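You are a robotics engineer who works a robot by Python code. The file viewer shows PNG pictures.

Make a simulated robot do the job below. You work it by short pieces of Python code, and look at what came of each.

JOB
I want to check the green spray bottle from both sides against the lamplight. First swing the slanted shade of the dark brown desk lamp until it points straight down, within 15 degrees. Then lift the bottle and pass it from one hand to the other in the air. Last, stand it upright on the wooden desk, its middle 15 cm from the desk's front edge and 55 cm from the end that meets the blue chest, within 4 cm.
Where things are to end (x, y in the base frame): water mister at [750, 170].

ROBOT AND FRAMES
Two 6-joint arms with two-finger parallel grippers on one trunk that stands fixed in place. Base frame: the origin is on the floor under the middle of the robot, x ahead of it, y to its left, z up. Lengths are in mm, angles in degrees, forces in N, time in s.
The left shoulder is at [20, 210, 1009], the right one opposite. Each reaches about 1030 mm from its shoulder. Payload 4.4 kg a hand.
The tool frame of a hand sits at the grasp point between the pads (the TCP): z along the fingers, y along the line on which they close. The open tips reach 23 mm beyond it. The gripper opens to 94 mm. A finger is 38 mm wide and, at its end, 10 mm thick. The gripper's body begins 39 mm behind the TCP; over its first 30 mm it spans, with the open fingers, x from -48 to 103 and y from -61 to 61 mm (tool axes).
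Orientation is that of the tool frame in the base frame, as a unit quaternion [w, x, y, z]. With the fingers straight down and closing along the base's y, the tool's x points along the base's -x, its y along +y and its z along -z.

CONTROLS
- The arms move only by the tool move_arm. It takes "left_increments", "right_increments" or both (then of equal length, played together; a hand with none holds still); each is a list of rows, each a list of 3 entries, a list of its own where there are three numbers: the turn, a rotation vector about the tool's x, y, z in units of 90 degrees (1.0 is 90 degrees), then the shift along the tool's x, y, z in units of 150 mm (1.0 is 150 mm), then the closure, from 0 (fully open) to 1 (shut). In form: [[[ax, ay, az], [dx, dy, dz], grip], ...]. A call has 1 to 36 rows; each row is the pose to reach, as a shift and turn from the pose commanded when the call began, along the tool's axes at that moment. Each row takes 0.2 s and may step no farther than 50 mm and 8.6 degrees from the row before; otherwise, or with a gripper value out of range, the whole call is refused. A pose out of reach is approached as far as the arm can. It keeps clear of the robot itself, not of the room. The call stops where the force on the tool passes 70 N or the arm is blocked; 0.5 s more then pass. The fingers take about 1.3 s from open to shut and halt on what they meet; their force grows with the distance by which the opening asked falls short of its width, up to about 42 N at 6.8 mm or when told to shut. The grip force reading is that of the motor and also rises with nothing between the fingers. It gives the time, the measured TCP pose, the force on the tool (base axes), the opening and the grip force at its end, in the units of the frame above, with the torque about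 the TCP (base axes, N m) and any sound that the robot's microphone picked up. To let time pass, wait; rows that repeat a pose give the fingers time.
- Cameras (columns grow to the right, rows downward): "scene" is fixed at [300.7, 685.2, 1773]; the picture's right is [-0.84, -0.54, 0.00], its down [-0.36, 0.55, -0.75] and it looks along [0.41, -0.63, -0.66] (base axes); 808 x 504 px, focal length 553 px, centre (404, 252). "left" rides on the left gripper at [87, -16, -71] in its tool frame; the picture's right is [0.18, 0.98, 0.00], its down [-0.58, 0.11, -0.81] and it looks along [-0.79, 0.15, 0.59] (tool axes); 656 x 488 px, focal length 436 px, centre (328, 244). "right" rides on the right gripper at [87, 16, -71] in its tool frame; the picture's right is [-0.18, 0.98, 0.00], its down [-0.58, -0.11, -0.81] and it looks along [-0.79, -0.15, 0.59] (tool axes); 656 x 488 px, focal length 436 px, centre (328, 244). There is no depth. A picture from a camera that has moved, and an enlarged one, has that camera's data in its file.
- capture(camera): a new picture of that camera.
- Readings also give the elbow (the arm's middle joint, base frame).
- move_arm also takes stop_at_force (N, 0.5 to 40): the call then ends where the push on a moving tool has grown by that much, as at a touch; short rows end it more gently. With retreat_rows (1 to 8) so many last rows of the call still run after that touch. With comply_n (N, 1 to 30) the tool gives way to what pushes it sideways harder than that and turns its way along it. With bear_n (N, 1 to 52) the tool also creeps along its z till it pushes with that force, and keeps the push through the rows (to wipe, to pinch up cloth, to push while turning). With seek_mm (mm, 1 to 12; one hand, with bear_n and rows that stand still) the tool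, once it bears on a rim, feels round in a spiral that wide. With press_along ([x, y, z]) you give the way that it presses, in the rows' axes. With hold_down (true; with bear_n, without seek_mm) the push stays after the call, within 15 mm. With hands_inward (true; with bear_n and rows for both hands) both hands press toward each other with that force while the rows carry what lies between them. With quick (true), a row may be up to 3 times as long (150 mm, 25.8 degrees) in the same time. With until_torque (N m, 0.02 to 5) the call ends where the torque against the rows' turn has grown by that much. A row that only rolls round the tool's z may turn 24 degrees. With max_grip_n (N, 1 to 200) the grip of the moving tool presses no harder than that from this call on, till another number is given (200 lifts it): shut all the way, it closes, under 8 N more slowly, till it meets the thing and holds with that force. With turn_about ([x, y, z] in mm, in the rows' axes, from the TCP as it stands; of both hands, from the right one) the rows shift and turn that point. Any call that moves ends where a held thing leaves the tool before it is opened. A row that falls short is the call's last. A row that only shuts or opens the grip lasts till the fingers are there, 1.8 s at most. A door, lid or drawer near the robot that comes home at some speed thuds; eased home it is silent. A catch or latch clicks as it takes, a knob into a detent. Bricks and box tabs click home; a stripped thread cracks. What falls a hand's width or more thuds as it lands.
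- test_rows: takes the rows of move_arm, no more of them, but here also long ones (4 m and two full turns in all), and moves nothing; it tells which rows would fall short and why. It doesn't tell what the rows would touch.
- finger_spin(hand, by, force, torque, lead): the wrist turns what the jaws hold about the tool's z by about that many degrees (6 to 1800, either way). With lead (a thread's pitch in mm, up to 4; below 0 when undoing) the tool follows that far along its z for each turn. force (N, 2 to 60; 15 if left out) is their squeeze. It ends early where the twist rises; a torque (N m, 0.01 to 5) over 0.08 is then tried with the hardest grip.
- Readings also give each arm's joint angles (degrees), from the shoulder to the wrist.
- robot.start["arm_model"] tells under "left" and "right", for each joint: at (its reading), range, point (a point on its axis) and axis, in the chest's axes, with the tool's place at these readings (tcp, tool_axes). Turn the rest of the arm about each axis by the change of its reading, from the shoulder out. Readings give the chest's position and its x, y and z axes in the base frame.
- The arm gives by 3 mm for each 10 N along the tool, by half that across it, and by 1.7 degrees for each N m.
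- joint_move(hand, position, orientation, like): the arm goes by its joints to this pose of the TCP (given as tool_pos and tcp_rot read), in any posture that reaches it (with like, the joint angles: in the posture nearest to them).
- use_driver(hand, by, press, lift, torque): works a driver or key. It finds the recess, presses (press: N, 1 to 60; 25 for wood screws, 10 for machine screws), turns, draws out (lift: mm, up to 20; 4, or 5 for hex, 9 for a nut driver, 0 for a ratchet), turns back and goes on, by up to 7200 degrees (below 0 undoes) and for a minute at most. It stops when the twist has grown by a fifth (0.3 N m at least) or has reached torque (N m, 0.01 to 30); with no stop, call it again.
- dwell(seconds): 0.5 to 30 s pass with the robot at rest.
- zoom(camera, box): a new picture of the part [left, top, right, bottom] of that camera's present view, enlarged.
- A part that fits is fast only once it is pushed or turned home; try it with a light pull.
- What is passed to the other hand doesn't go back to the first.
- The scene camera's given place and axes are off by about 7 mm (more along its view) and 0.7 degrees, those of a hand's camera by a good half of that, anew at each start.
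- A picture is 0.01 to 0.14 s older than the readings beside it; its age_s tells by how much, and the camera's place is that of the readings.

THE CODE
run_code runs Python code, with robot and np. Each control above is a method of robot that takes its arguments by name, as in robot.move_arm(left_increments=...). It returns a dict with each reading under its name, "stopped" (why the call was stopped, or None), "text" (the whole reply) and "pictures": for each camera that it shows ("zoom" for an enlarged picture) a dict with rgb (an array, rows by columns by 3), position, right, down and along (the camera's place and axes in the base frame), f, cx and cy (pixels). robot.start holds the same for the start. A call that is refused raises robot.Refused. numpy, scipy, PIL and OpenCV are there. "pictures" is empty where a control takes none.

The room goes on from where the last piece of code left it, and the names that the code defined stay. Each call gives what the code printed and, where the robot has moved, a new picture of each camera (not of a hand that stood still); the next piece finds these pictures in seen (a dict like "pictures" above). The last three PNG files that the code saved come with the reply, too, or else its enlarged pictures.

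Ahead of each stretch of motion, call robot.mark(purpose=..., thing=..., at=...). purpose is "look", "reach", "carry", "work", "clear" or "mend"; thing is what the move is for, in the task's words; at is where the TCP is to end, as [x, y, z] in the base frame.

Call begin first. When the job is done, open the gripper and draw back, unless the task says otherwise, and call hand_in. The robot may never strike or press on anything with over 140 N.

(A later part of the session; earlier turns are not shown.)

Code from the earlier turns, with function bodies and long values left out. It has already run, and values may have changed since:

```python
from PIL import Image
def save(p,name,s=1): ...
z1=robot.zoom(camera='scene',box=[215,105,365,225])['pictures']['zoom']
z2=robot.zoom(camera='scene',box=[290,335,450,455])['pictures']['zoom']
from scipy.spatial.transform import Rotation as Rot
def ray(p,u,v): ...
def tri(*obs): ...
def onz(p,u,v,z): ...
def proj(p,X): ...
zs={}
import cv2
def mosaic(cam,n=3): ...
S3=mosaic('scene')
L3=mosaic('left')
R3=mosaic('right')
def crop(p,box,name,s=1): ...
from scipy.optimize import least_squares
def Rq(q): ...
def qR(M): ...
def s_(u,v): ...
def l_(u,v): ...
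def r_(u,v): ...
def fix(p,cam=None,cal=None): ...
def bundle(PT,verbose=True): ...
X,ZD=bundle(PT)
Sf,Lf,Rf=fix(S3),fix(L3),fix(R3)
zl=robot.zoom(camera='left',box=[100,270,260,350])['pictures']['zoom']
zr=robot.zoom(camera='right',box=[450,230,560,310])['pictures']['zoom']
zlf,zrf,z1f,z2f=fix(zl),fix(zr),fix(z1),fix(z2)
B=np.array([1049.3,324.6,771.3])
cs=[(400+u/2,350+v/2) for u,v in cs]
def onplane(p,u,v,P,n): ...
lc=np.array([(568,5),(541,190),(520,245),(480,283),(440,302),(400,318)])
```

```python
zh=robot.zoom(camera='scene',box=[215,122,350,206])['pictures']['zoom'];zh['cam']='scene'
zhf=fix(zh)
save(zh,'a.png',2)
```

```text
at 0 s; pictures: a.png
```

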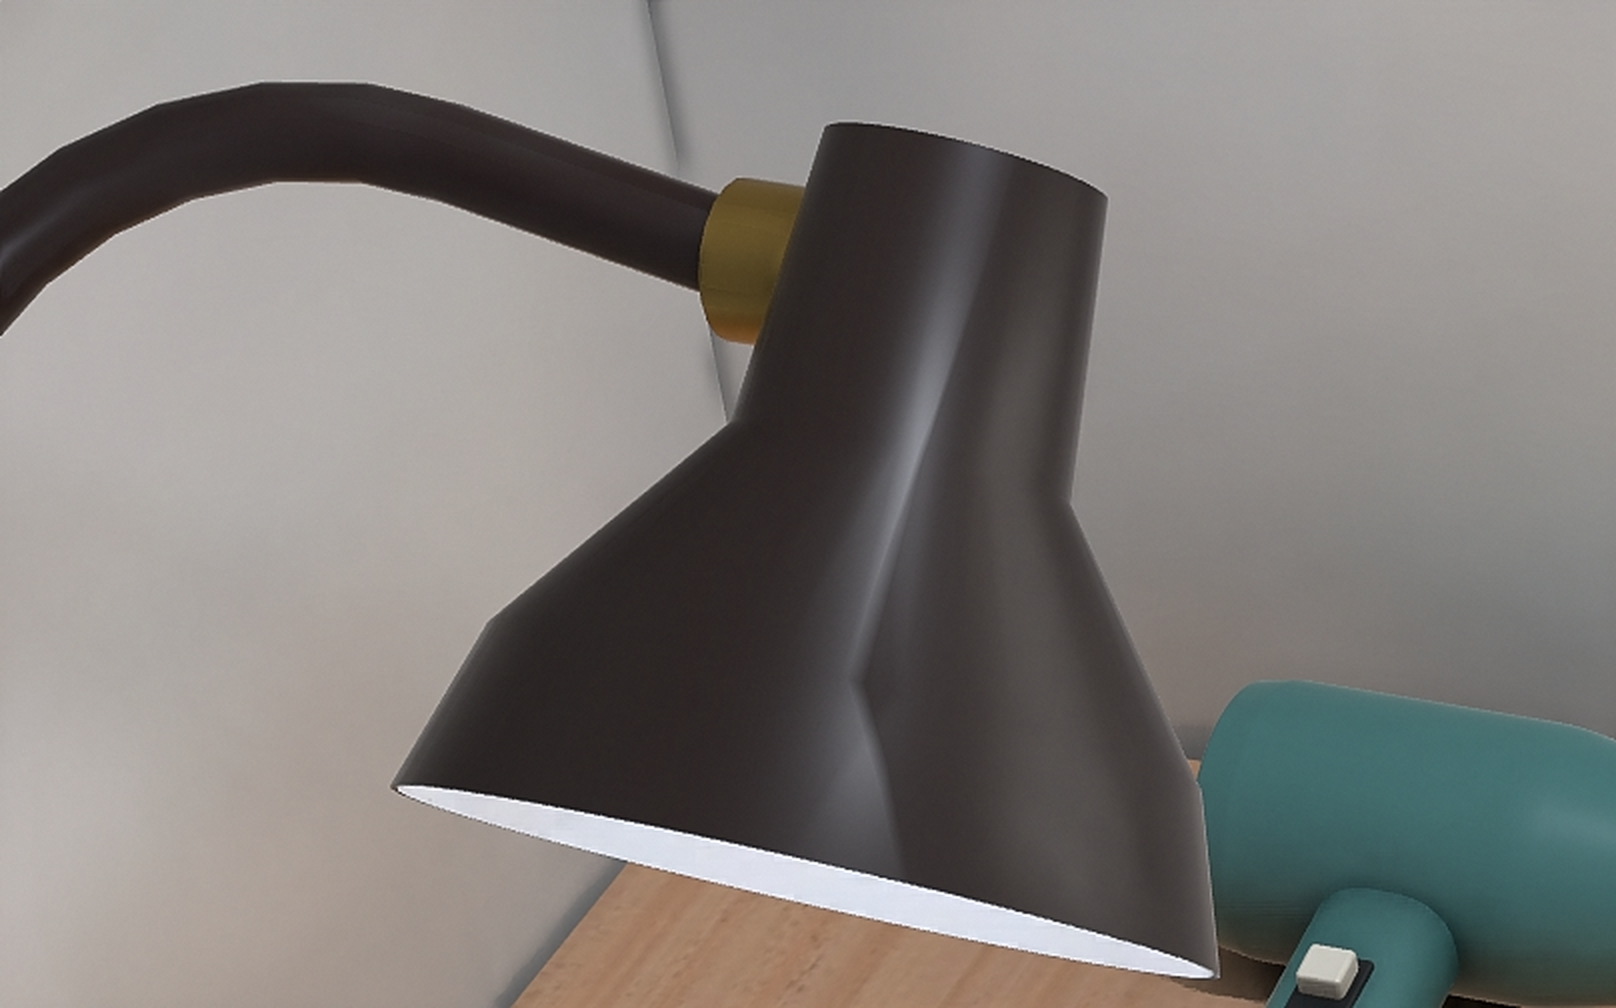

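```python
from scipy.spatial import ConvexHull
def basis(a):
    a=a/np.linalg.norm(a);u=np.cross(a,[1,0,0.01]);u/=np.linalg.norm(u);return u,np.cross(a,u)
TH=np.linspace(0,2*np.pi,121)
def circ(C,a,r):
    u,v=basis(a);return C+r*(np.outer(np.cos(TH),u)+np.outer(np.sin(TH),v))
def dpoly(P,q):
    A=P[:-1];D=P[1:]-A;t=np.clip(((q-A)*D).sum(1)/((D*D).sum(1)+1e-12),0,1)
    return np.min(np.linalg.norm(A+D*t[:,None]-q,axis=1))
def dhull(P,q):
    h=ConvexHull(P);return np.max(h.equations[:,:2]@np.asarray(q,float)+h.equations[:,2])
def ax(t,az): 
    t,az=np.radians([t,az]);return np.array([np.sin(t)*np.cos(az),np.sin(t)*np.sin(az),-np.cos(t)])
def shade(x):
    C=x[:3];a=ax(x[3],x[4]);r=x[5:9];h=[0,*x[9:12]]
    return [circ(C-a*h[i],a,r[i]) for i in range(4)]
def sil(p,cc,pts):
    uv=[proj(p,c) for c in cc]
    hs=[ConvexHull(np.vstack([uv[i],uv[i+1]])).equations for i in range(3)]
    return [min(np.max(h[:,:2]@np.asarray(q,float)+h[:,2]) for h in hs) for q in pts]
rim=np.array([(391,788),(1219,975),(620,861),(800,904),(1000,946),(600,813),(800,851),(1000,900)])/2
ssil=np.array([(391,788),(440,703),(489,622),(610,521),(733,421),(779,275),(825,128),(860,122),(980,143),(1080,181),(1107,200),(1089,350),(1071,502),(1136,645),(1201,787),(1219,975)])/2
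lsil=[(95,155),(120,193),(138,225),(147,247),(100,265),(55,280)]
rsil=[(233,297),(243,260),(255,228),(275,209),(300,201),(330,198)]
def res(x):
    cc=shade(x)
    return np.concatenate([[dpoly(proj(zhf,cc[0]),q) for q in rim],sil(zhf,cc,ssil),sil(zlf,cc,lsil),sil(zrf,cc,rsil)])
for x0 in ([980,110,1170,40,110,68,58,28,24,30,72,120],[800,280,1330,40,110,50,44,21,18,22,54,90]):
    o=least_squares(res,x0,loss='soft_l1');print(o.x,o.cost);print(o.fun)
    print('top',o.x[:3]-ax(*o.x[3:5])*o.x[11])
```

```text
[ 947.34  104.07 1167.41   38.35  103.82  100.01   61.99   30.61   30.3    25.94   66.29  112.3 ] 552.303333178153
[   3.73    0.03    0.86    2.66    4.67    2.66    2.97    1.14  -13.    -35.66  -10.41  -29.64   -2.5   -48.9    -5.67    0.61    3.56   -0.96   -0.15
    4.1     3.82   -0.03   -0.88   -0.03   11.72   13.47   16.43   21.54   14.3    39.53 -117.08  -80.48  -46.96  -20.27   -0.13   19.02]
top [ 963.99   36.4  1255.48]
[ 819.07  202.75 1274.73   40.76  107.09  135.14   63.78    3.04   37.7    10.68   33.48   89.23] 663.7991419296209
[  4.34   0.18   3.05   1.72   4.57   1.34   0.3    5.74 -17.58  -0.52  35.52  75.66  35.65 -13.57  -0.26   4.96   4.69  -3.12  -9.04 -43.23   1.29  45.31
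   0.74  -0.18 -37.99 -32.61 -25.16 -32.34 -34.69  -0.79  66.14  43.11  22.69  -0.82 -26.7  -56.82]
top [ 836.19  147.06 1342.31]
at 0 s; pictures: none, as the robot has not moved
```

```python
cor=np.array([[(391,788),(1219,975)],[(489,622),(1201,787)],[(733,421),(1071,502)],[(825,128),(1107,200)]])/2
def ends(p,C,a,r):
    w=np.cross(a,C-p['position']);w/=np.linalg.norm(w)
    uv=proj(p,np.array([C+r*w,C-r*w]));return uv[np.argsort(uv[:,0])]
def res0(x):
    C=x[:3];a=ax(x[3],x[4]);r=x[5:9];h=[0,*x[9:12]];cc=shade(x)
    return np.concatenate([(ends(zhf,C-a*h[i],a,r[i])-cor[i]).ravel() for i in range(4)]+[[dpoly(proj(zhf,cc[0]),q) for q in rim]])
for r0 in [45,50,55,60,62,64,66,68,70,75]:
    k=r0/68;c0=zhf['position']
    x0=np.array([*(c0+(np.array([980,110,1170])-c0)*k),40,105,*(np.array([68,58,28,24,30,72,120])*k)])
    o=least_squares(lambda x:np.append(res0(x),(x[5]-r0)*10),x0);cc=shade(o.x)
    print(o.x,round(o.cost,1));print('     ',np.array(sil(zlf,cc,lsil)),np.array(sil(zrf,cc,rsil)))
```

```text
[ 752.3   272.86 1345.84   43.85  105.17   45.     38.74   18.42   15.43   19.74   46.95   80.16] 2.1
      [190.42 148.43 115.61  95.84 131.87 169.47] [1138.   1134.7  1130.14 1116.64 1095.12 1067.34]
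[ 802.52  227.85 1298.41   43.85  105.17   50.     43.04   20.47   17.14   21.93   52.17   89.06] 2.1
      [-29.43 -47.99 -44.49 -38.89 -34.22 -48.13] [617.34 614.01 610.71 596.46 574.65 547.98]
[ 852.73  182.83 1250.98   43.85  105.17   55.     47.34   22.52   18.86   24.12   57.39   97.97] 2.1
      [-28.05 -30.32 -33.9  -38.69 -33.83 -25.98] [214.08 213.75 210.78 199.06 180.72 156.63]
[ 902.95  137.82 1203.55   43.85  105.17   60.     51.65   24.56   20.57   26.32   62.61  106.88] 2.1
      [21.46 23.22 30.5  45.16 35.73 36.36] [-106.08  -68.5   -34.76  -11.77    2.89   15.7 ]
[ 923.04  119.81 1184.58   43.85  105.17   62.     53.37   25.38   21.26   27.19   64.69  110.44] 2.1
      [40.96 51.85 73.65 93.52 75.07 76.17] [-84.03 -46.9  -13.02  13.24  32.66  50.98]
[ 943.13  101.8  1165.61   43.85  105.17   64.     55.09   26.2    21.94   28.07   66.78  114.  ] 2.1
      [ 64.93  91.05 120.01 136.81 114.92 112.51] [-35.42  -0.67  31.75  59.11  81.13 103.01]
[ 963.21   83.8  1146.63   43.85  105.17   66.     56.81   27.02   22.63   28.95   68.87  117.57] 2.1
      [ 98.13 128.63 152.58 175.14 158.18 145.76] [ 26.96  58.47  88.86 116.44 140.26 164.79]
[ 983.3    65.79 1127.66   43.85  105.17   68.     58.53   27.84   23.31   29.83   70.95  121.13] 2.1
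      [128.12 169.06 200.95 211.48 161.27 128.4 ] [ 98.37 125.69 153.41 180.66 205.79 232.38]
[1003.39   47.79 1108.69   43.85  105.17   70.     60.26   28.66   24.     30.7    73.04  124.69] 2.1
      [167.45 201.23 226.72 240.98 209.94 209.08] [174.32 197.34 222.06 248.65 274.39 302.54]
[1053.61    2.77 1061.26   43.85  105.17   75.     64.56   30.71   25.71   32.9    78.26  133.6 ] 2.1
      [246.81 284.82 305.3  307.41 257.2  209.77] [359.62 375.45 394.44 418.75 444.98 474.71]
at 0 s; pictures: none, as the robot has not moved
```

```python
x0=[880,160,1225,43.85,105.17,57.5,49.5,23.5,19.7,25.2,60,102.4]
o=least_squares(lambda x:np.concatenate([res0(x)*3,sil(zlf,shade(x),lsil)]),x0);print(o.x,o.cost,o.fun[-6:],sil(zrf,shade(o.x),rsil))
SH=o.x.copy()
def overlay(p,curves,name,s=1,col=(0,255,0)):
    im=np.asarray(p['rgb']).astype(np.uint8).copy()
    if s!=1: im=cv2.resize(im,None,fx=s,fy=s,interpolation=cv2.INTER_CUBIC)
    for c in curves:
        c=np.atleast_2d(c)
        if ((c-p['position'])@p['along']).min()<5: continue
        uv=(proj(p,c)*s*16).astype(np.int32)
        if len(uv)==1: cv2.circle(im,tuple(int(k) for k in uv[0]//16),4,(255,0,0),1)
        else: cv2.polylines(im,[uv],False,col,1,cv2.LINE_AA,4)
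    Image.fromarray(im).save(name)
Qs=[]
for az in (230,262):
    e=np.array([np.cos(np.radians(az)),np.sin(np.radians(az)),0]);n=np.array([-e[1],e[0],0])
    Qs.append(np.array([onplane(Sf,u,v,B,n) for u,v in cs]))
overlay(zlf,shade(SH)+Qs,'a.png');overlay(zrf,shade(SH)+Qs,'b.png');overlay(zhf,shade(SH)+Qs,'c.png')
```

```text
[ 884.83  154.05 1220.61   43.79  105.15   58.2    50.05   23.83   19.95   25.55   60.76  103.69] 44.4510976804363 [ 3.56  3.38  2.36  1.35 -2.79 -2.59] [np.float64(1.1832992576919423), np.float64(2.174276770510403), np.float64(5.569160799358087), np.float64(10.197237625077491), np.float64(11.082139091427877), np.float64(12.158034380284278)]
at 0 s; pictures: a.png, b.png, c.png
```

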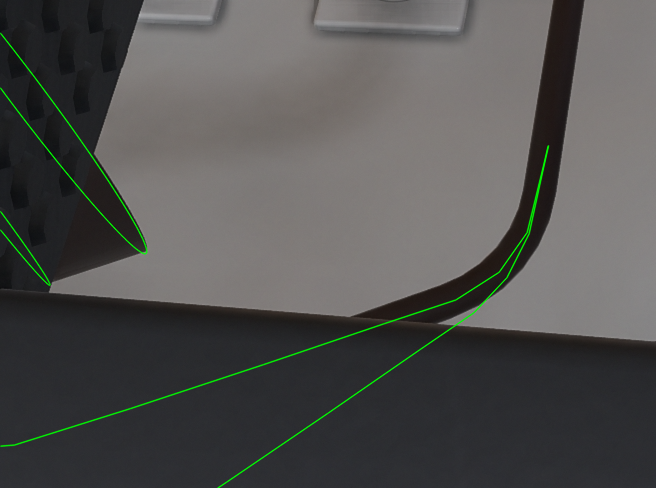

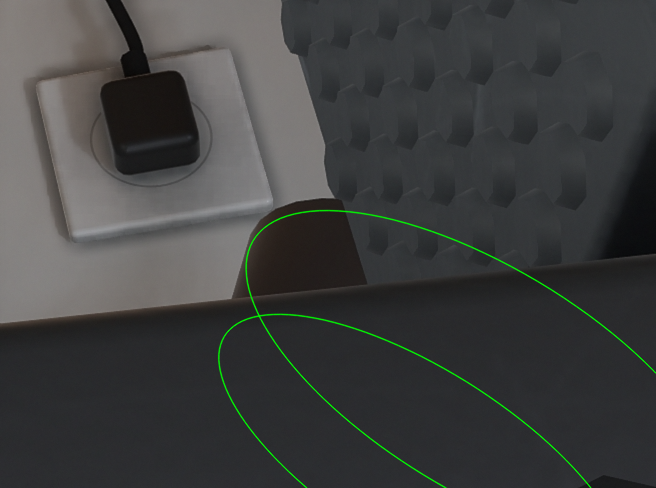

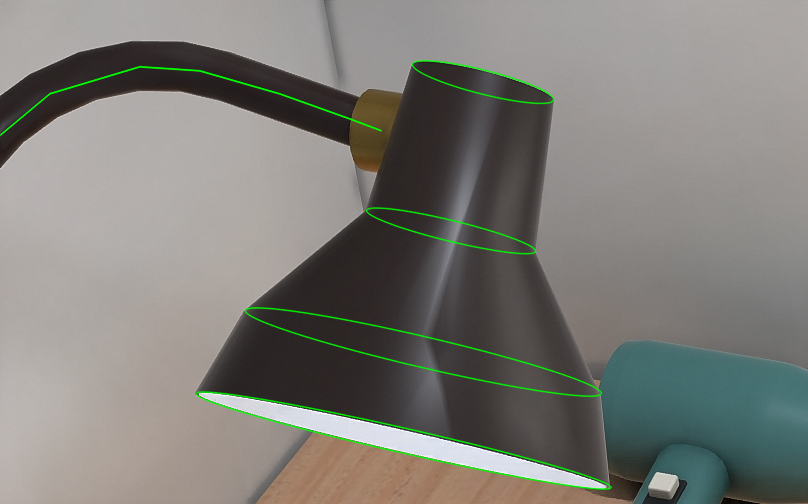

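```python
zb=robot.zoom(camera='scene',box=[285,345,445,450])['pictures']['zoom'];zb['cam']='scene';zbf=fix(zb)
zs['r1']['cam']='right';zs['l1']['cam']='left'
crop(zb,(270,0,550,504),'a.png',3);save(zs['r1'],'b.png',2);save(zs['l1'],'c.png',2)
```

```text
at 0 s; pictures: a.png, b.png, c.png
```

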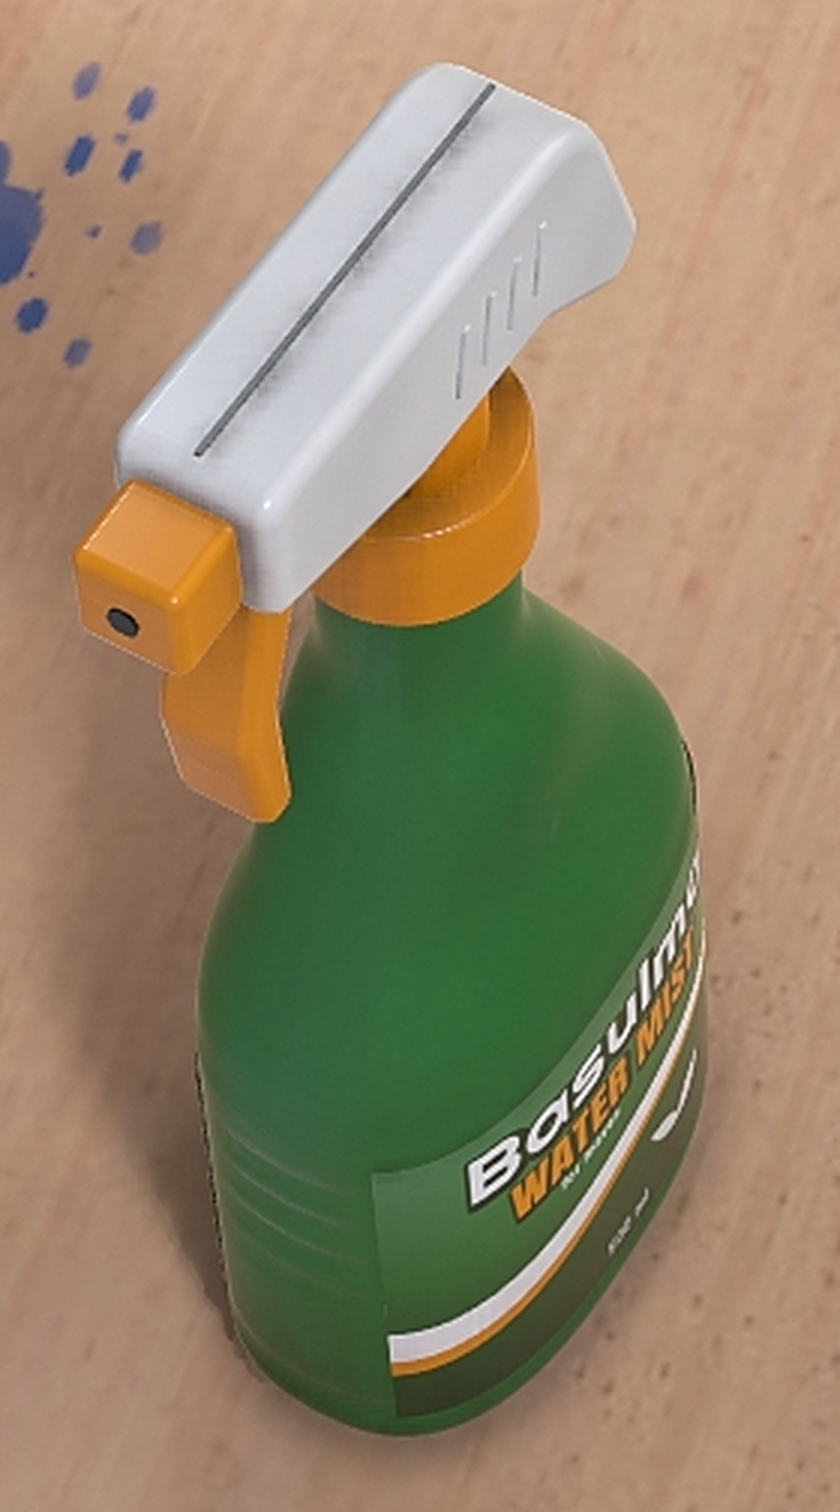

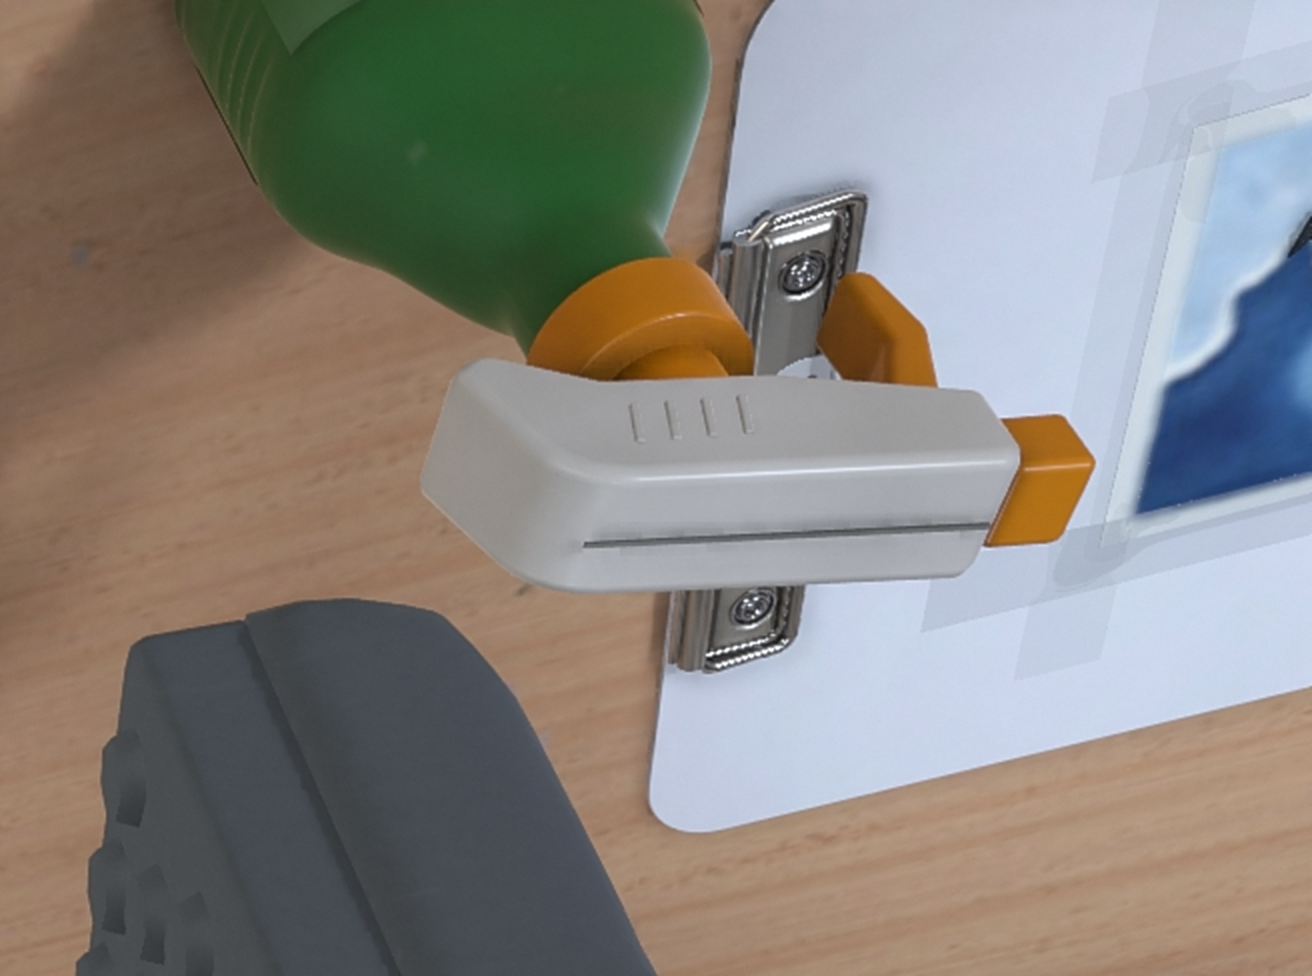

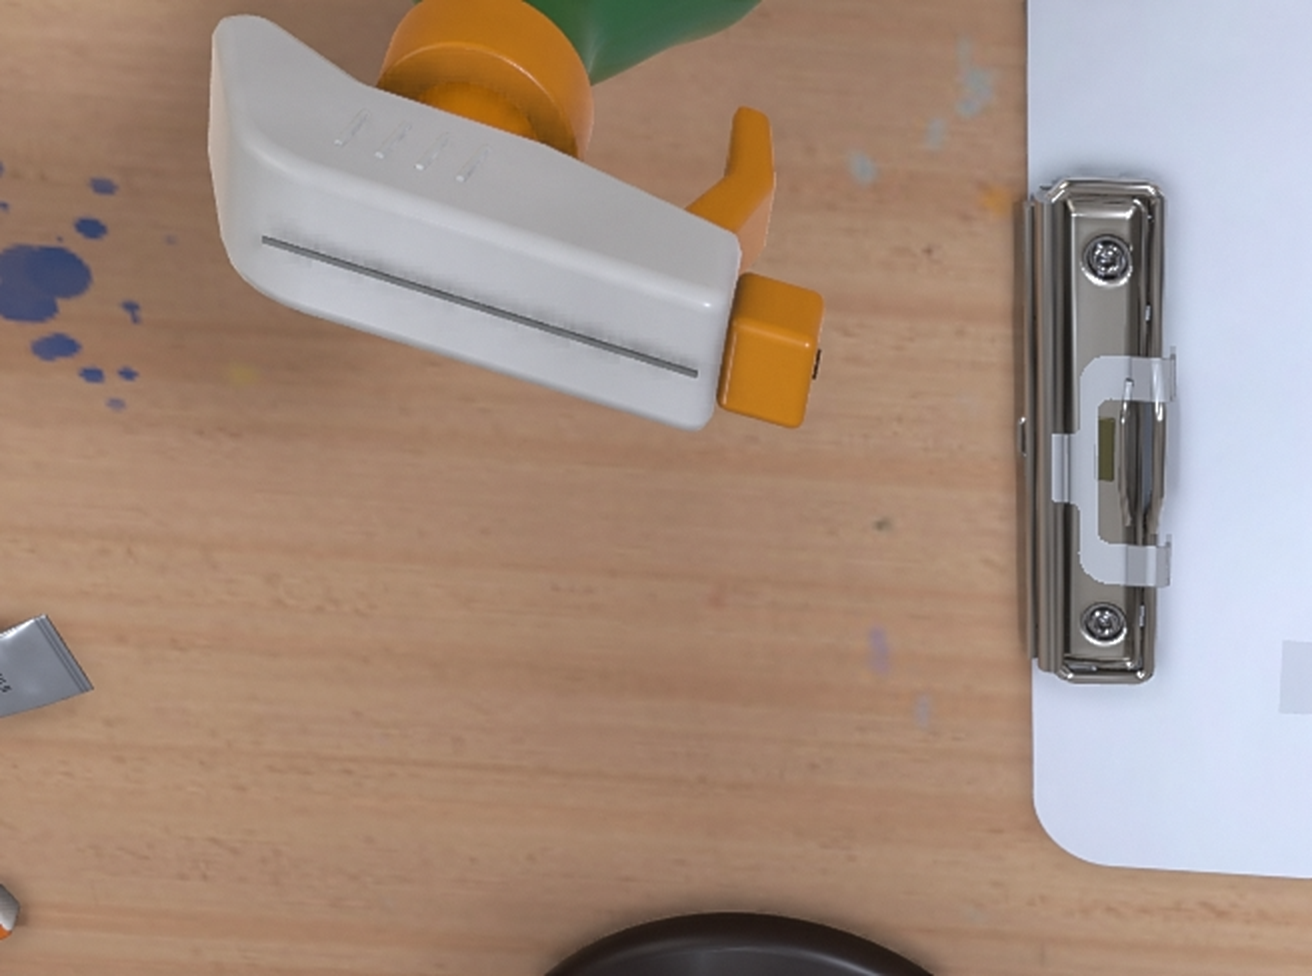

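```python
r1f,l1f=fix(zs['r1']),fix(zs['l1'])
def b_(u,v):return (zbf,270+u/3,v/3)
def rr(u,v):return (r1f,u/2,v/2)
def ll(u,v):return (l1f,u/2,v/2)
for n,ob in {'g1':[b_(198,456),rr(989,526),ll(697,374)],'g2':[b_(493,86),rr(584,546),ll(263,240)],
 'rib_top_front':[b_(466,328),rr(750,431),ll(461,179)],'rib_top_back':[b_(542,224),rr(641,440),ll(340,144)],'rib_bot_front':[b_(459,399),rr(741,396)],
 'front top corner':[b_(268,506),rr(1010,457),ll(710,304)],'front bottom':[b_(287,610),rr(981,393),ll(738,237)],
 'rear bottom':[b_(635,235),rr(478,362),ll(228,17)],'trig tip':[b_(278,818),rr(862,273),ll(757,108)],'nozzle':[b_(122,621),ll(818,364)]}.items():
    print(n,tri(*ob))
# collar
colS=[(527,400),(532,445),(505,495),(450,527),(400,536)];colR=[(585,365),(620,332),(680,313),(730,325),(750,350)];colL=[(385,75),(430,45),(480,47),(540,75),(580,125)]
def resc(x):
    c=circ(x[:3],np.array([0,0,1.]),x[3])
    return [dpoly(proj(p,c),np.array([u,v])) for p,u,v in [b_(*q) for q in colS]+[rr(*q) for q in colR]+[ll(*q) for q in colL]]
o=least_squares(resc,[690,205,935,17]);print('collar top',o.x,o.cost)
BC=o.x[:2].copy()
def sell(c,z,a,b,az,n=2.5):
    e=np.array([np.cos(np.radians(az)),np.sin(np.radians(az)),0]);w=np.array([-e[1],e[0],0])
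    cc,ss=np.cos(TH),np.sin(TH)
    return np.array([c[0],c[1],z])+np.outer(a*np.sign(cc)*abs(cc)**(2/n),e)+np.outer(b*np.sign(ss)*abs(ss)**(2/n),w)
labtop=[b_(372,1174),b_(430,1163),b_(500,1120),b_(580,1035),b_(650,925),b_(688,850),rr(293,52),rr(358,2)]
labbot=[b_(396,1415),b_(470,1400),b_(560,1335),b_(640,1240)]
side=[b_(197,1050),b_(215,1200),b_(232,1330),b_(706,1000),b_(698,800),rr(200,75),rr(250,170),rr(700,10)]
def resb(x):
    c1=sell(x[5:7],x[0],x[2],x[3],94.4,x[4]);c2=sell(x[5:7],x[1],x[2],x[3],94.4,x[4])
    return [dpoly(proj(p,c1),np.array([u,v])) for p,u,v in labtop]+[dpoly(proj(p,c2),np.array([u,v])) for p,u,v in labbot]+[dhull(proj(p,np.vstack([c1,c2])),(u,v)) for p,u,v in side]+list((x[5:7]-BC)*1)
o=least_squares(resb,[850,765,45,27,2.5,*BC]);print(o.x,o.cost);x=o.x
cv=[sell(x[5:7],z,x[2],x[3],94.4,x[4]) for z in (x[0],x[1],ZD)]
overlay(zbf,cv,'a.png',2);overlay(r1f,cv,'b.png')
```

```text
g1 (array([687.57, 253.89, 974.14]), [0.3, 0.2, 0.3])
g2 (array([691.4 , 187.76, 971.17]), [0.3, 0.2, 0.2])
rib_top_front (array([677.49, 213.71, 960.6 ]), [0.5, 0.4, 0.3])
rib_top_back (array([678.64, 195.71, 960.61]), [0.5, 0.4, 0.3])
rib_bot_front (array([677.63, 216.02, 949.1 ]), [0.2, 0.2])
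front top corner (array([677.4 , 253.51, 971.02]), [0.6, 0.6, 0.2])
front bottom (array([675.53, 254.99, 953.2 ]), [0.4, 0.4, 0.7])
rear bottom (array([679.04, 175.17, 935.24]), [0.8, 0.9, 0.4])
trig tip (array([680.65, 254.39, 903.84]), [0.2, 0.2, 0.4])
nozzle (array([686.17, 271.76, 963.14]), [0.5, 0.5])
collar top [690.61 212.8  928.12  16.81] 33.6112476236124
[821.76 757.57  41.4   27.07   2.54 689.61 212.57] 14.368842712366257
at 0 s; pictures: a.png, b.png
```

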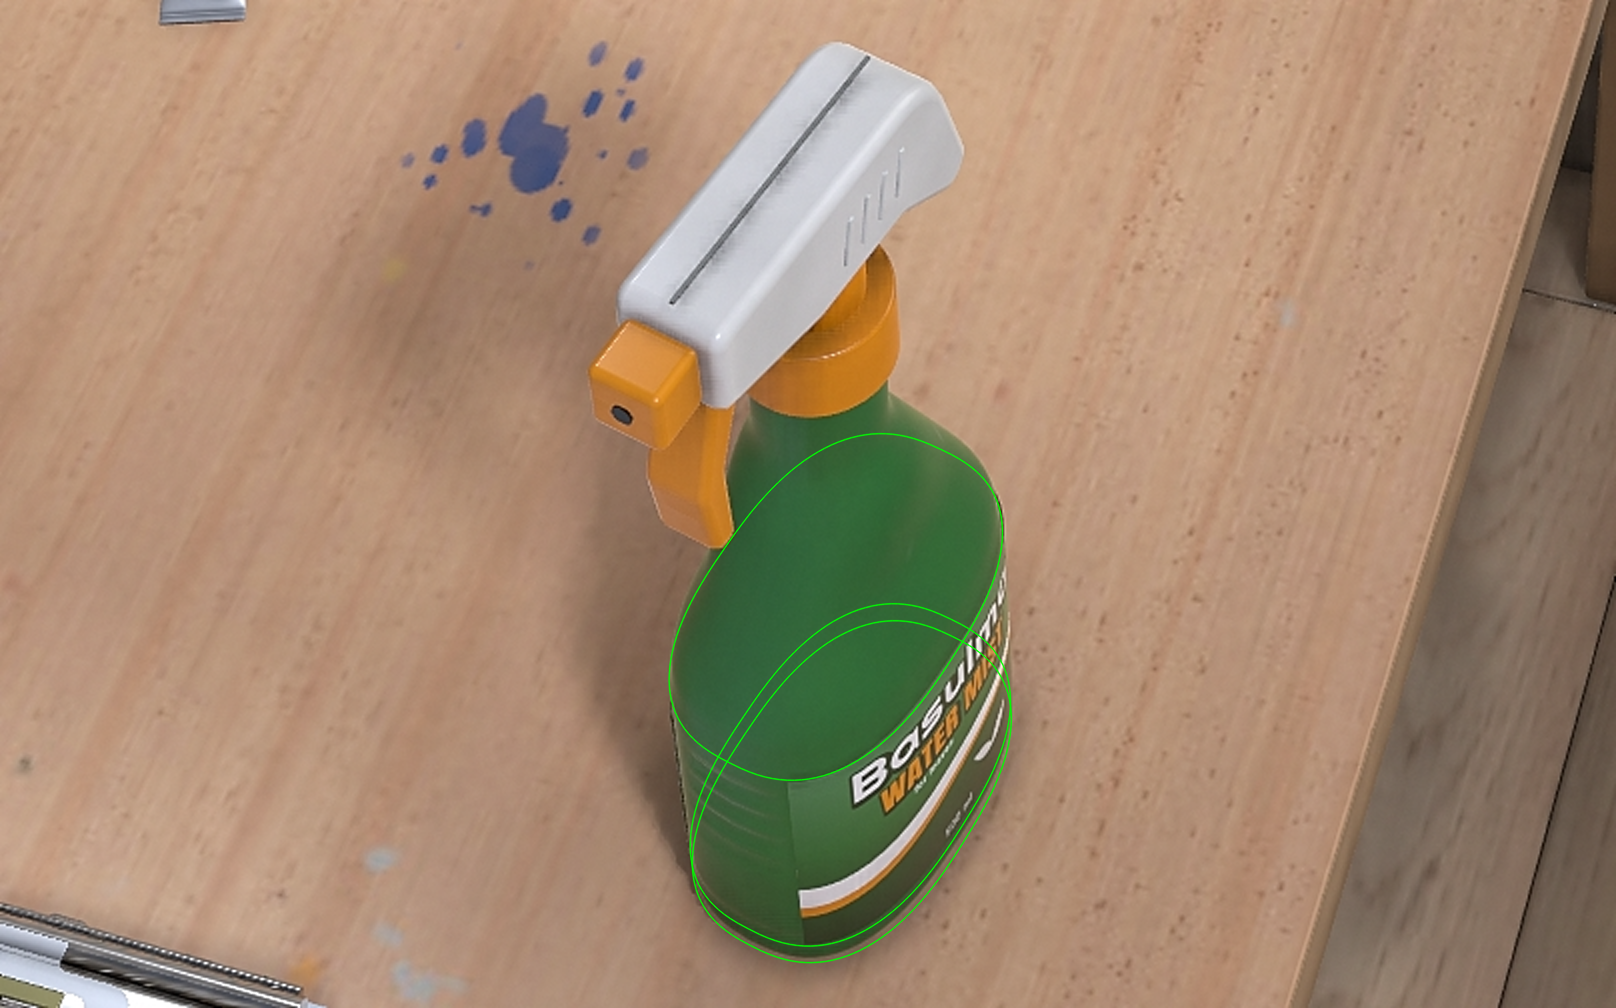

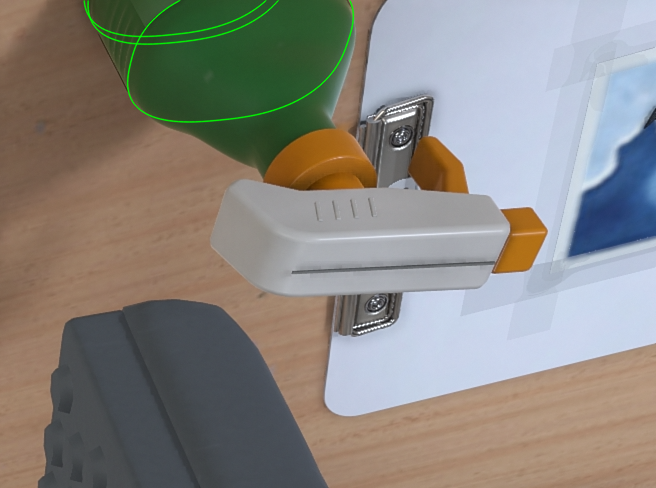

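```python
from scipy.spatial.transform import Slerp, RotationSpline
from scipy.interpolate import CubicSpline, PchipInterpolator
AM=robot.start['arm_model'];CH=np.array([0,0,1008.6])
def fk(h,q,pts=False):
    m=AM[h];Rm=np.eye(3);t=np.zeros(3);P=[]
    for i in range(7):
        a=np.array(m['axis'][i]);p=np.array(m['point'][i]);P.append(Rm@p+t+CH)
        if np.linalg.norm(a)<.5: continue
        Ri=Rot.from_rotvec(a/np.linalg.norm(a)*np.radians(q[i]-m['at'][i])).as_matrix()
        t=t+Rm@(p-Ri@p);Rm=Rm@Ri
    T=Rm@np.array(m['tcp'])+t+CH;M=Rm@np.array(m['tool_axes']).T
    return (T,M,P) if pts else (T,M)
IDX=[0,1,3,4,5,6]
def ik(h,T,M,q0):
    q=np.array(q0,float)
    def r(x):
        q[IDX]=x;t,m=fk(h,q);return np.concatenate([t-T,Rot.from_matrix(m@M.T).as_rotvec()*200])
    o=least_squares(r,q[IDX].copy(),method='lm');q[IDX]=o.x
    rg=np.array(AM[h]['range']);mar=np.minimum(q-rg[:,0],rg[:,1]-q)[IDX].min()
    return q.copy(),round(float(np.linalg.norm(o.fun)),1),round(float(mar),1)
def unit(v): v=np.asarray(v,float);return v/np.linalg.norm(v)
def azv(a): return np.array([np.cos(np.radians(a)),np.sin(np.radians(a)),0])
def frame(z,x):
    z=unit(z);x=unit(np.asarray(x,float)-z*(z@np.asarray(x,float)));return np.stack([x,np.cross(z,x),z],1)
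LAST=dict(robot.start)
CMD={h:(np.array(LAST[h+'_tool_pos'],float),Rq(LAST[h+'_tcp_rot'])) for h in ('left','right')}
GR={'left':0.,'right':0.}
def bez(ctrl,s):
    P=[np.asarray(c,float) for c in ctrl]
    while len(P)>1: P=[a*(1-s)+b*s for a,b in zip(P[:-1],P[1:])]
    return P[0]
def slerp(A,Bm,s): return A@Rot.from_rotvec(Rot.from_matrix(A.T@Bm).as_rotvec()*s).as_matrix()
def bezR(ctrl,s):
    P=list(ctrl)
    while len(P)>1: P=[slerp(a,b,s) for a,b in zip(P[:-1],P[1:])]
    return P[0]
def ease(n,r=0.25):
    t=(np.arange(n)+.5)/n;v=np.minimum(1,np.minimum(t/r,(1-t)/r));return np.cumsum(v)/v.sum()
def path(h,pc,rc,n,g=None,r=.25):
    p0,R0=CMD[h];g0=GR[h];g=g0 if g is None else g
    return [(bez([p0]+list(pc),s),bezR([R0]+list(rc),s),g0+(g-g0)*s) for s in ease(n,r)]
def rows(h,ps):
    p0,R0=CMD[h]
    return [[(Rot.from_matrix(R0.T@M).as_rotvec()/(np.pi/2)).tolist(),(R0.T@(p-p0)/150).tolist(),float(np.clip(g,0,1))] for p,M,g in ps]
def check(h,ps,q=None,every=1,start=None):
    q=np.array(LAST[h+'_joint angles']) if q is None else q;pp,MM=start or CMD[h];ms=ma=0
    for i,(p,M,g) in enumerate(ps):
        q,e,m=ik(h,p,M,q);ms=max(ms,np.linalg.norm(p-pp));ma=max(ma,np.degrees(Rot.from_matrix(MM.T@M).magnitude()));pp,MM=p,M
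        if i%every==0 or i==len(ps)-1:
            P=fk(h,q,True)[2];print(i,p.round(),q[IDX].round(),e,m,'elb',P[3].round(),'wr',P[5].round())
    print('max step',round(ms,1),round(ma,1));return q
def go(left=None,right=None,**kw):
    a={}
    if left: a['left_increments']=rows('left',left)
    if right: a['right_increments']=rows('right',right)
    r=robot.move_arm(**a,**kw);LAST.update(r)
    for h,ps in (('left',left),('right',right)):
        if not ps: continue
        GR[h]=ps[-1][2]
        CMD[h]=(np.array(r[h+'_tool_pos'],float),Rq(r[h+'_tcp_rot'])) if r['stopped'] else (ps[-1][0].copy(),ps[-1][1].copy())
        print(h,'aim',ps[-1][0],'err',np.array(r[h+'_tool_pos'])-ps[-1][0],np.degrees(Rot.from_matrix(Rq(r[h+'_tcp_rot'])@ps[-1][1].T).as_rotvec()))
    print(r['stopped']);print(r['text']);return r
def camat(h,T,M):
    s=1 if h=='left' else -1
    return dict(position=T+M@[87,-16*s,-71],right=M@[.18*s,.98,0],down=M@[-.58,.11*s,-.81],along=M@[-.79,.15*s,.59],f=436,cx=328,cy=244)
a_sh=ax(SH[3],SH[4]);H=SH[:3]-a_sh*86;hd=azv(SH[4]-90)
def lampR(a,hd,phi): 
    phi=np.radians(phi);return frame(hd*np.cos(phi)+a*np.sin(phi),a)
Rg=lampR(a_sh,hd,20);Tg=H-Rg[:,2]*6;Tp=Tg-Rg[:,2]*70
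print(H,Tg,Tp)
ps=path('left',[Tp-Rg[:,2]*110,Tp],[Rg],16)
q=check('left',ps)
for i,(p,M,g) in enumerate(ps): print(i,proj(camat('left',p,M),np.array([H,SH[:3]])).ravel().round())
q=check('left',[(Tg,Rg,0)],q)
for t in (30,15,0):
    M=lampR(ax(t,SH[4]),hd,20);q=check('left',[(H-M[:,2]*6,M,0)],q)
print(robot.test_rows(left_increments=rows('left',ps+[(Tg,Rg,0),(H-M[:,2]*6,M,0)]))['text'])
```

```text
[ 900.39   96.6  1282.69] [ 895.31   93.76 1284.17] [ 836.15   60.57 1301.45]
0 [ 457.  273. 1434.] [-27.   7.  72. -20. 108.  32.] 0.0 6.8 elb [ 110.  323. 1455.] wr [ 455.  272. 1611.]
1 [ 475.  257. 1427.] [-28.   9.  73. -21. 106.  32.] 0.0 9.3 elb [ 122.  314. 1455.] wr [ 468.  251. 1604.]
2 [ 504.  231. 1416.] [-30.  12.  73. -25. 102.  33.] 0.0 13.3 elb [ 140.  299. 1453.] wr [ 487.  217. 1592.]
3 [ 543.  198. 1402.] [-31.  16.  73. -29.  97.  34.] 0.0 18.3 elb [ 166.  276. 1450.] wr [ 513.  173. 1575.]
4 [ 585.  164. 1387.] [-33.  21.  72. -35.  92.  35.] 0.0 23.4 elb [ 194.  249. 1443.] wr [ 540.  127. 1555.]
5 [ 624.  135. 1373.] [-33.  26.  71. -41.  87.  35.] 0.0 28.1 elb [ 220.  225. 1433.] wr [ 564.   87. 1533.]
6 [ 660.  110. 1360.] [-34.  30.  69. -47.  83.  36.] 0.0 32.3 elb [ 243.  202. 1422.] wr [ 586.   53. 1511.]
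7 [ 693.   89. 1349.] [-34.  34.  68. -53.  79.  38.] 0.0 36.3 elb [ 264.  183. 1409.] wr [ 606.   24. 1488.]
8 [ 724.   73. 1338.] [-33.  37.  67. -60.  75.  39.] 0.0 40.2 elb [ 282.  168. 1396.] wr [ 623.    1. 1464.]
9 [ 752.   62. 1328.] [-32.  40.  67. -67.  71.  41.] 0.0 43.8 elb [ 299.  158. 1383.] wr [ 639.  -16. 1441.]
10 [ 777.   55. 1320.] [-31.  42.  67. -75.  68.  43.] 0.0 47.3 elb [ 314.  152. 1370.] wr [ 653.  -27. 1417.]
11 [ 800.   52. 1313.] [-30.  44.  68. -83.  64.  47.] 0.0 50.5 elb [ 327.  152. 1359.] wr [ 666.  -32. 1392.]
12 [ 817.   54. 1307.] [-28.  45.  68. -91.  62.  50.] 0.0 53.0 elb [ 337.  155. 1351.] wr [ 675.  -31. 1372.]
13 [ 828.   57. 1304.] [-27.  45.  69. -96.  60.  52.] 0.0 54.6 elb [ 343.  159. 1345.] wr [ 682.  -28. 1357.]
14 [ 834.   60. 1302.] [ -26.   46.   70. -100.   60.   54.] 0.0 55.5 elb [ 347.  163. 1342.] wr [ 685.  -25. 1348.]
15 [ 836.   61. 1301.] [ -26.   46.   70. -101.   59.   55.] 0.0 55.8 elb [ 348.  164. 1341.] wr [ 687.  -23. 1345.]
max step 55.9 6.6
0 [ 44. 314. 115. 269.]
1 [ 60. 307. 129. 259.]
2 [ 85. 294. 151. 243.]
3 [118. 275. 182. 217.]
4 [154. 252. 214. 185.]
5 [187. 227. 244. 150.]
6 [218. 200. 273. 111.]
7 [246. 173. 300.  68.]
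8 [271. 145. 324.  20.]
9 [293. 118. 347. -33.]
10 [312.  93. 367. -93.]
11 [ 325.   72.  382. -158.]
12 [ 331.   60.  390. -219.]
13 [ 331.   57.  390. -262.]
14 [ 329.   58.  387. -287.]
15 [ 328.   59.  385. -294.]
0 [ 895.   94. 1284.] [-21.  53.  56. -99.  54.  48.] 0.0 54.3 elb [ 390.  158. 1292.] wr [ 746.   10. 1328.]
max step 504.8 79.4
0 [ 895.   94. 1284.] [-21.  52.  57. -95.  50.  58.] 0.0 55.3 elb [ 385.  164. 1300.] wr [ 743.   22. 1337.]
max step 504.5 74.2
0 [ 895.   95. 1285.] [-21.  50.  59. -93.  45.  71.] 0.0 57.2 elb [ 379.  174. 1309.] wr [ 739.   36. 1343.]
max step 504.2 70.9
0 [ 895.   95. 1285.] [-20.  48.  62. -92.  40.  85.] 0.0 59.7 elb [ 372.  185. 1318.] wr [ 734.   52. 1345.]
max step 503.8 70.2
every row is in reach
at 0 s; pictures: scene
```

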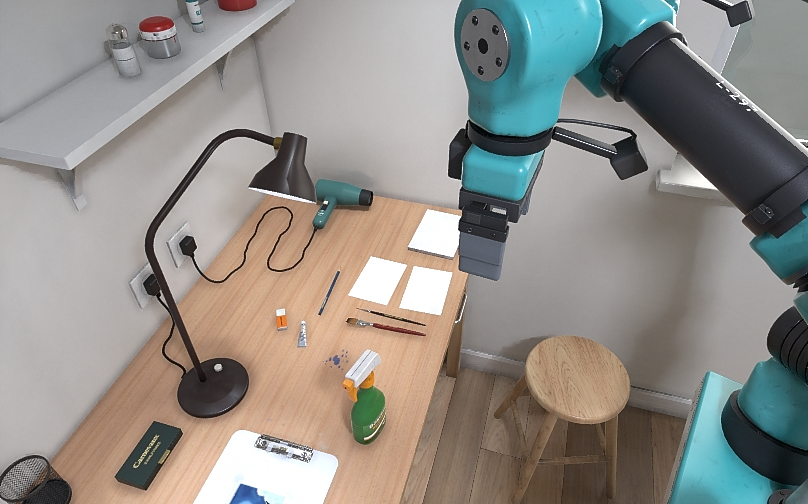

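```python
p0,R0=CMD['left'];ctrl=[p0,Tp-Rg[:,2]*110,Tp]
ps=[(bez(ctrl,s),slerp(R0,Rg,s),0) for s in ease(10)*0.5]
check('left',ps,every=5)
robot.mark(purpose='reach',thing='shade of the dark brown desk lamp',at=ps[-1][0].tolist())
r=go(left=ps)
```

```text
0 [ 459.  272. 1433.] [-27.   8.  72. -20. 108.  32.] 0.0 7.0 elb [ 111.  323. 1455.] wr [ 456.  270. 1610.]
5 [ 616.  140. 1376.] [-33.  25.  71. -40.  88.  35.] 0.0 27.1 elb [ 214.  230. 1435.] wr [ 559.   95. 1538.]
9 [ 693.   89. 1349.] [-34.  34.  68. -53.  79.  38.] 0.0 36.3 elb [ 264.  183. 1409.] wr [ 606.   24. 1488.]
max step 50.1 5.2
Traceback (most recent call last):
  File "code15", line 6, in <module>
    r=go(left=ps)
  File "code14", line 57, in go
    r=robot.move_arm(**a,**kw);LAST.update(r)
Refused: row 3 steps farther than a row can; nothing moved
at 0 s; pictures: scene
```

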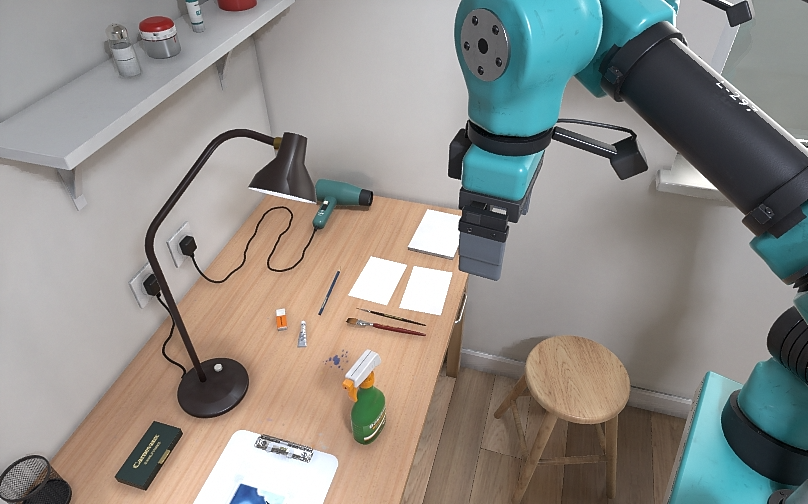

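```python
ps=[(bez(ctrl,s),slerp(R0,Rg,s),0) for s in ease(11)*0.5]
check('left',ps,every=5)
robot.mark(purpose='reach',thing='shade of the dark brown desk lamp',at=ps[-1][0].tolist())
r=go(left=ps)
```

```text
0 [ 457.  273. 1433.] [-27.   7.  72. -20. 108.  32.] 0.0 6.8 elb [ 110.  323. 1455.] wr [ 455.  272. 1610.]
5 [ 599.  153. 1382.] [-33.  23.  71. -37.  90.  35.] 0.0 25.2 elb [ 203.  240. 1440.] wr [ 549.  112. 1547.]
10 [ 693.   89. 1349.] [-34.  34.  68. -53.  79.  38.] 0.0 36.3 elb [ 264.  183. 1409.] wr [ 606.   24. 1488.]
max step 44.1 4.8
left aim [ 693.36   89.13 1348.62] err [2.34 0.07 0.98] [-0.03 -0.01  0.02]
None
t: 2.6
left_tool_pos: [695.7, 89.2, 1349.6]
left_tcp_rot: [0.259, 0.014, 0.945, 0.198]
left_wrist_force: [-0.6, 0.6, -0.6]
left_torque: [-0.01, -0.02, -0.02]
left_gripper_width: 94.2
left_gripper_force: 0.1
left_joint angles: [-33.5, 34.0, 0.0, 67.4, -53.2, 78.8, 37.2]
left_elbow: [265.3, 183.4, 1406.4]
right_tool_pos: [431.1, -124.2, 1452.6]
right_tcp_rot: [0.0, -0.084, 0.996, 0.0]
right_wrist_force: [-0.1, 0.8, -0.2]
right_torque: [0.01, -0.03, 0.0]
right_gripper_width: 94.0
right_gripper_force: 0.1
right_joint angles: [-43.2, 12.4, 0.0, 70.6, -15.5, 110.4, 29.8]
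right_elbow: [119.7, -272.3, 1460.6]
left joints allow a turn about the tool's z of: [210.0, -130.0]
chest position: [-0.0, 0.4, 1008.4]
chest axes: [[1.0, 0.0, 0.0], [0.0, 1.0, 0.0], [0.0, 0.0, 1.0]]
at 3 s; pictures: scene, left
```

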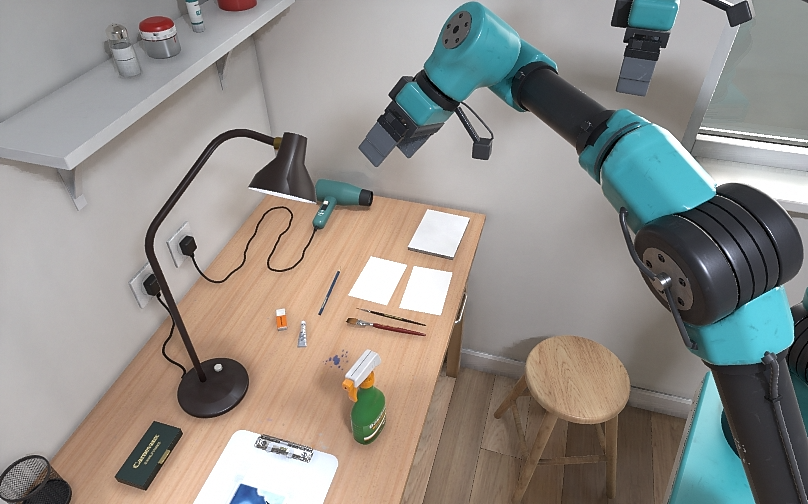

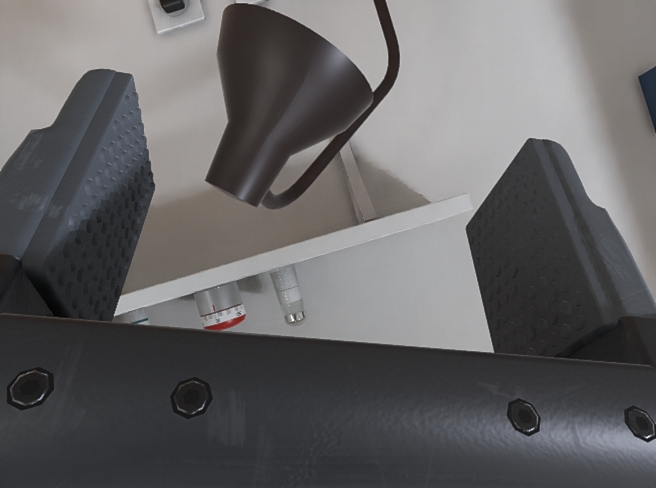

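```python
La=dict(seen['left']);La['cam']='left'
za=robot.zoom(camera='left',box=[120,0,440,238])['pictures']['zoom'];za['cam']='left';zaf=fix(za)
overlay(zaf,shade(SH)+Qs,'a.png',2)
g=(255*(np.asarray(za['rgb'])/255.)**0.7).astype(np.uint8);Image.fromarray(g).resize((1312,976),Image.LANCZOS).save('b.png')
```

```text
at 3 s; pictures: a.png, b.png
```

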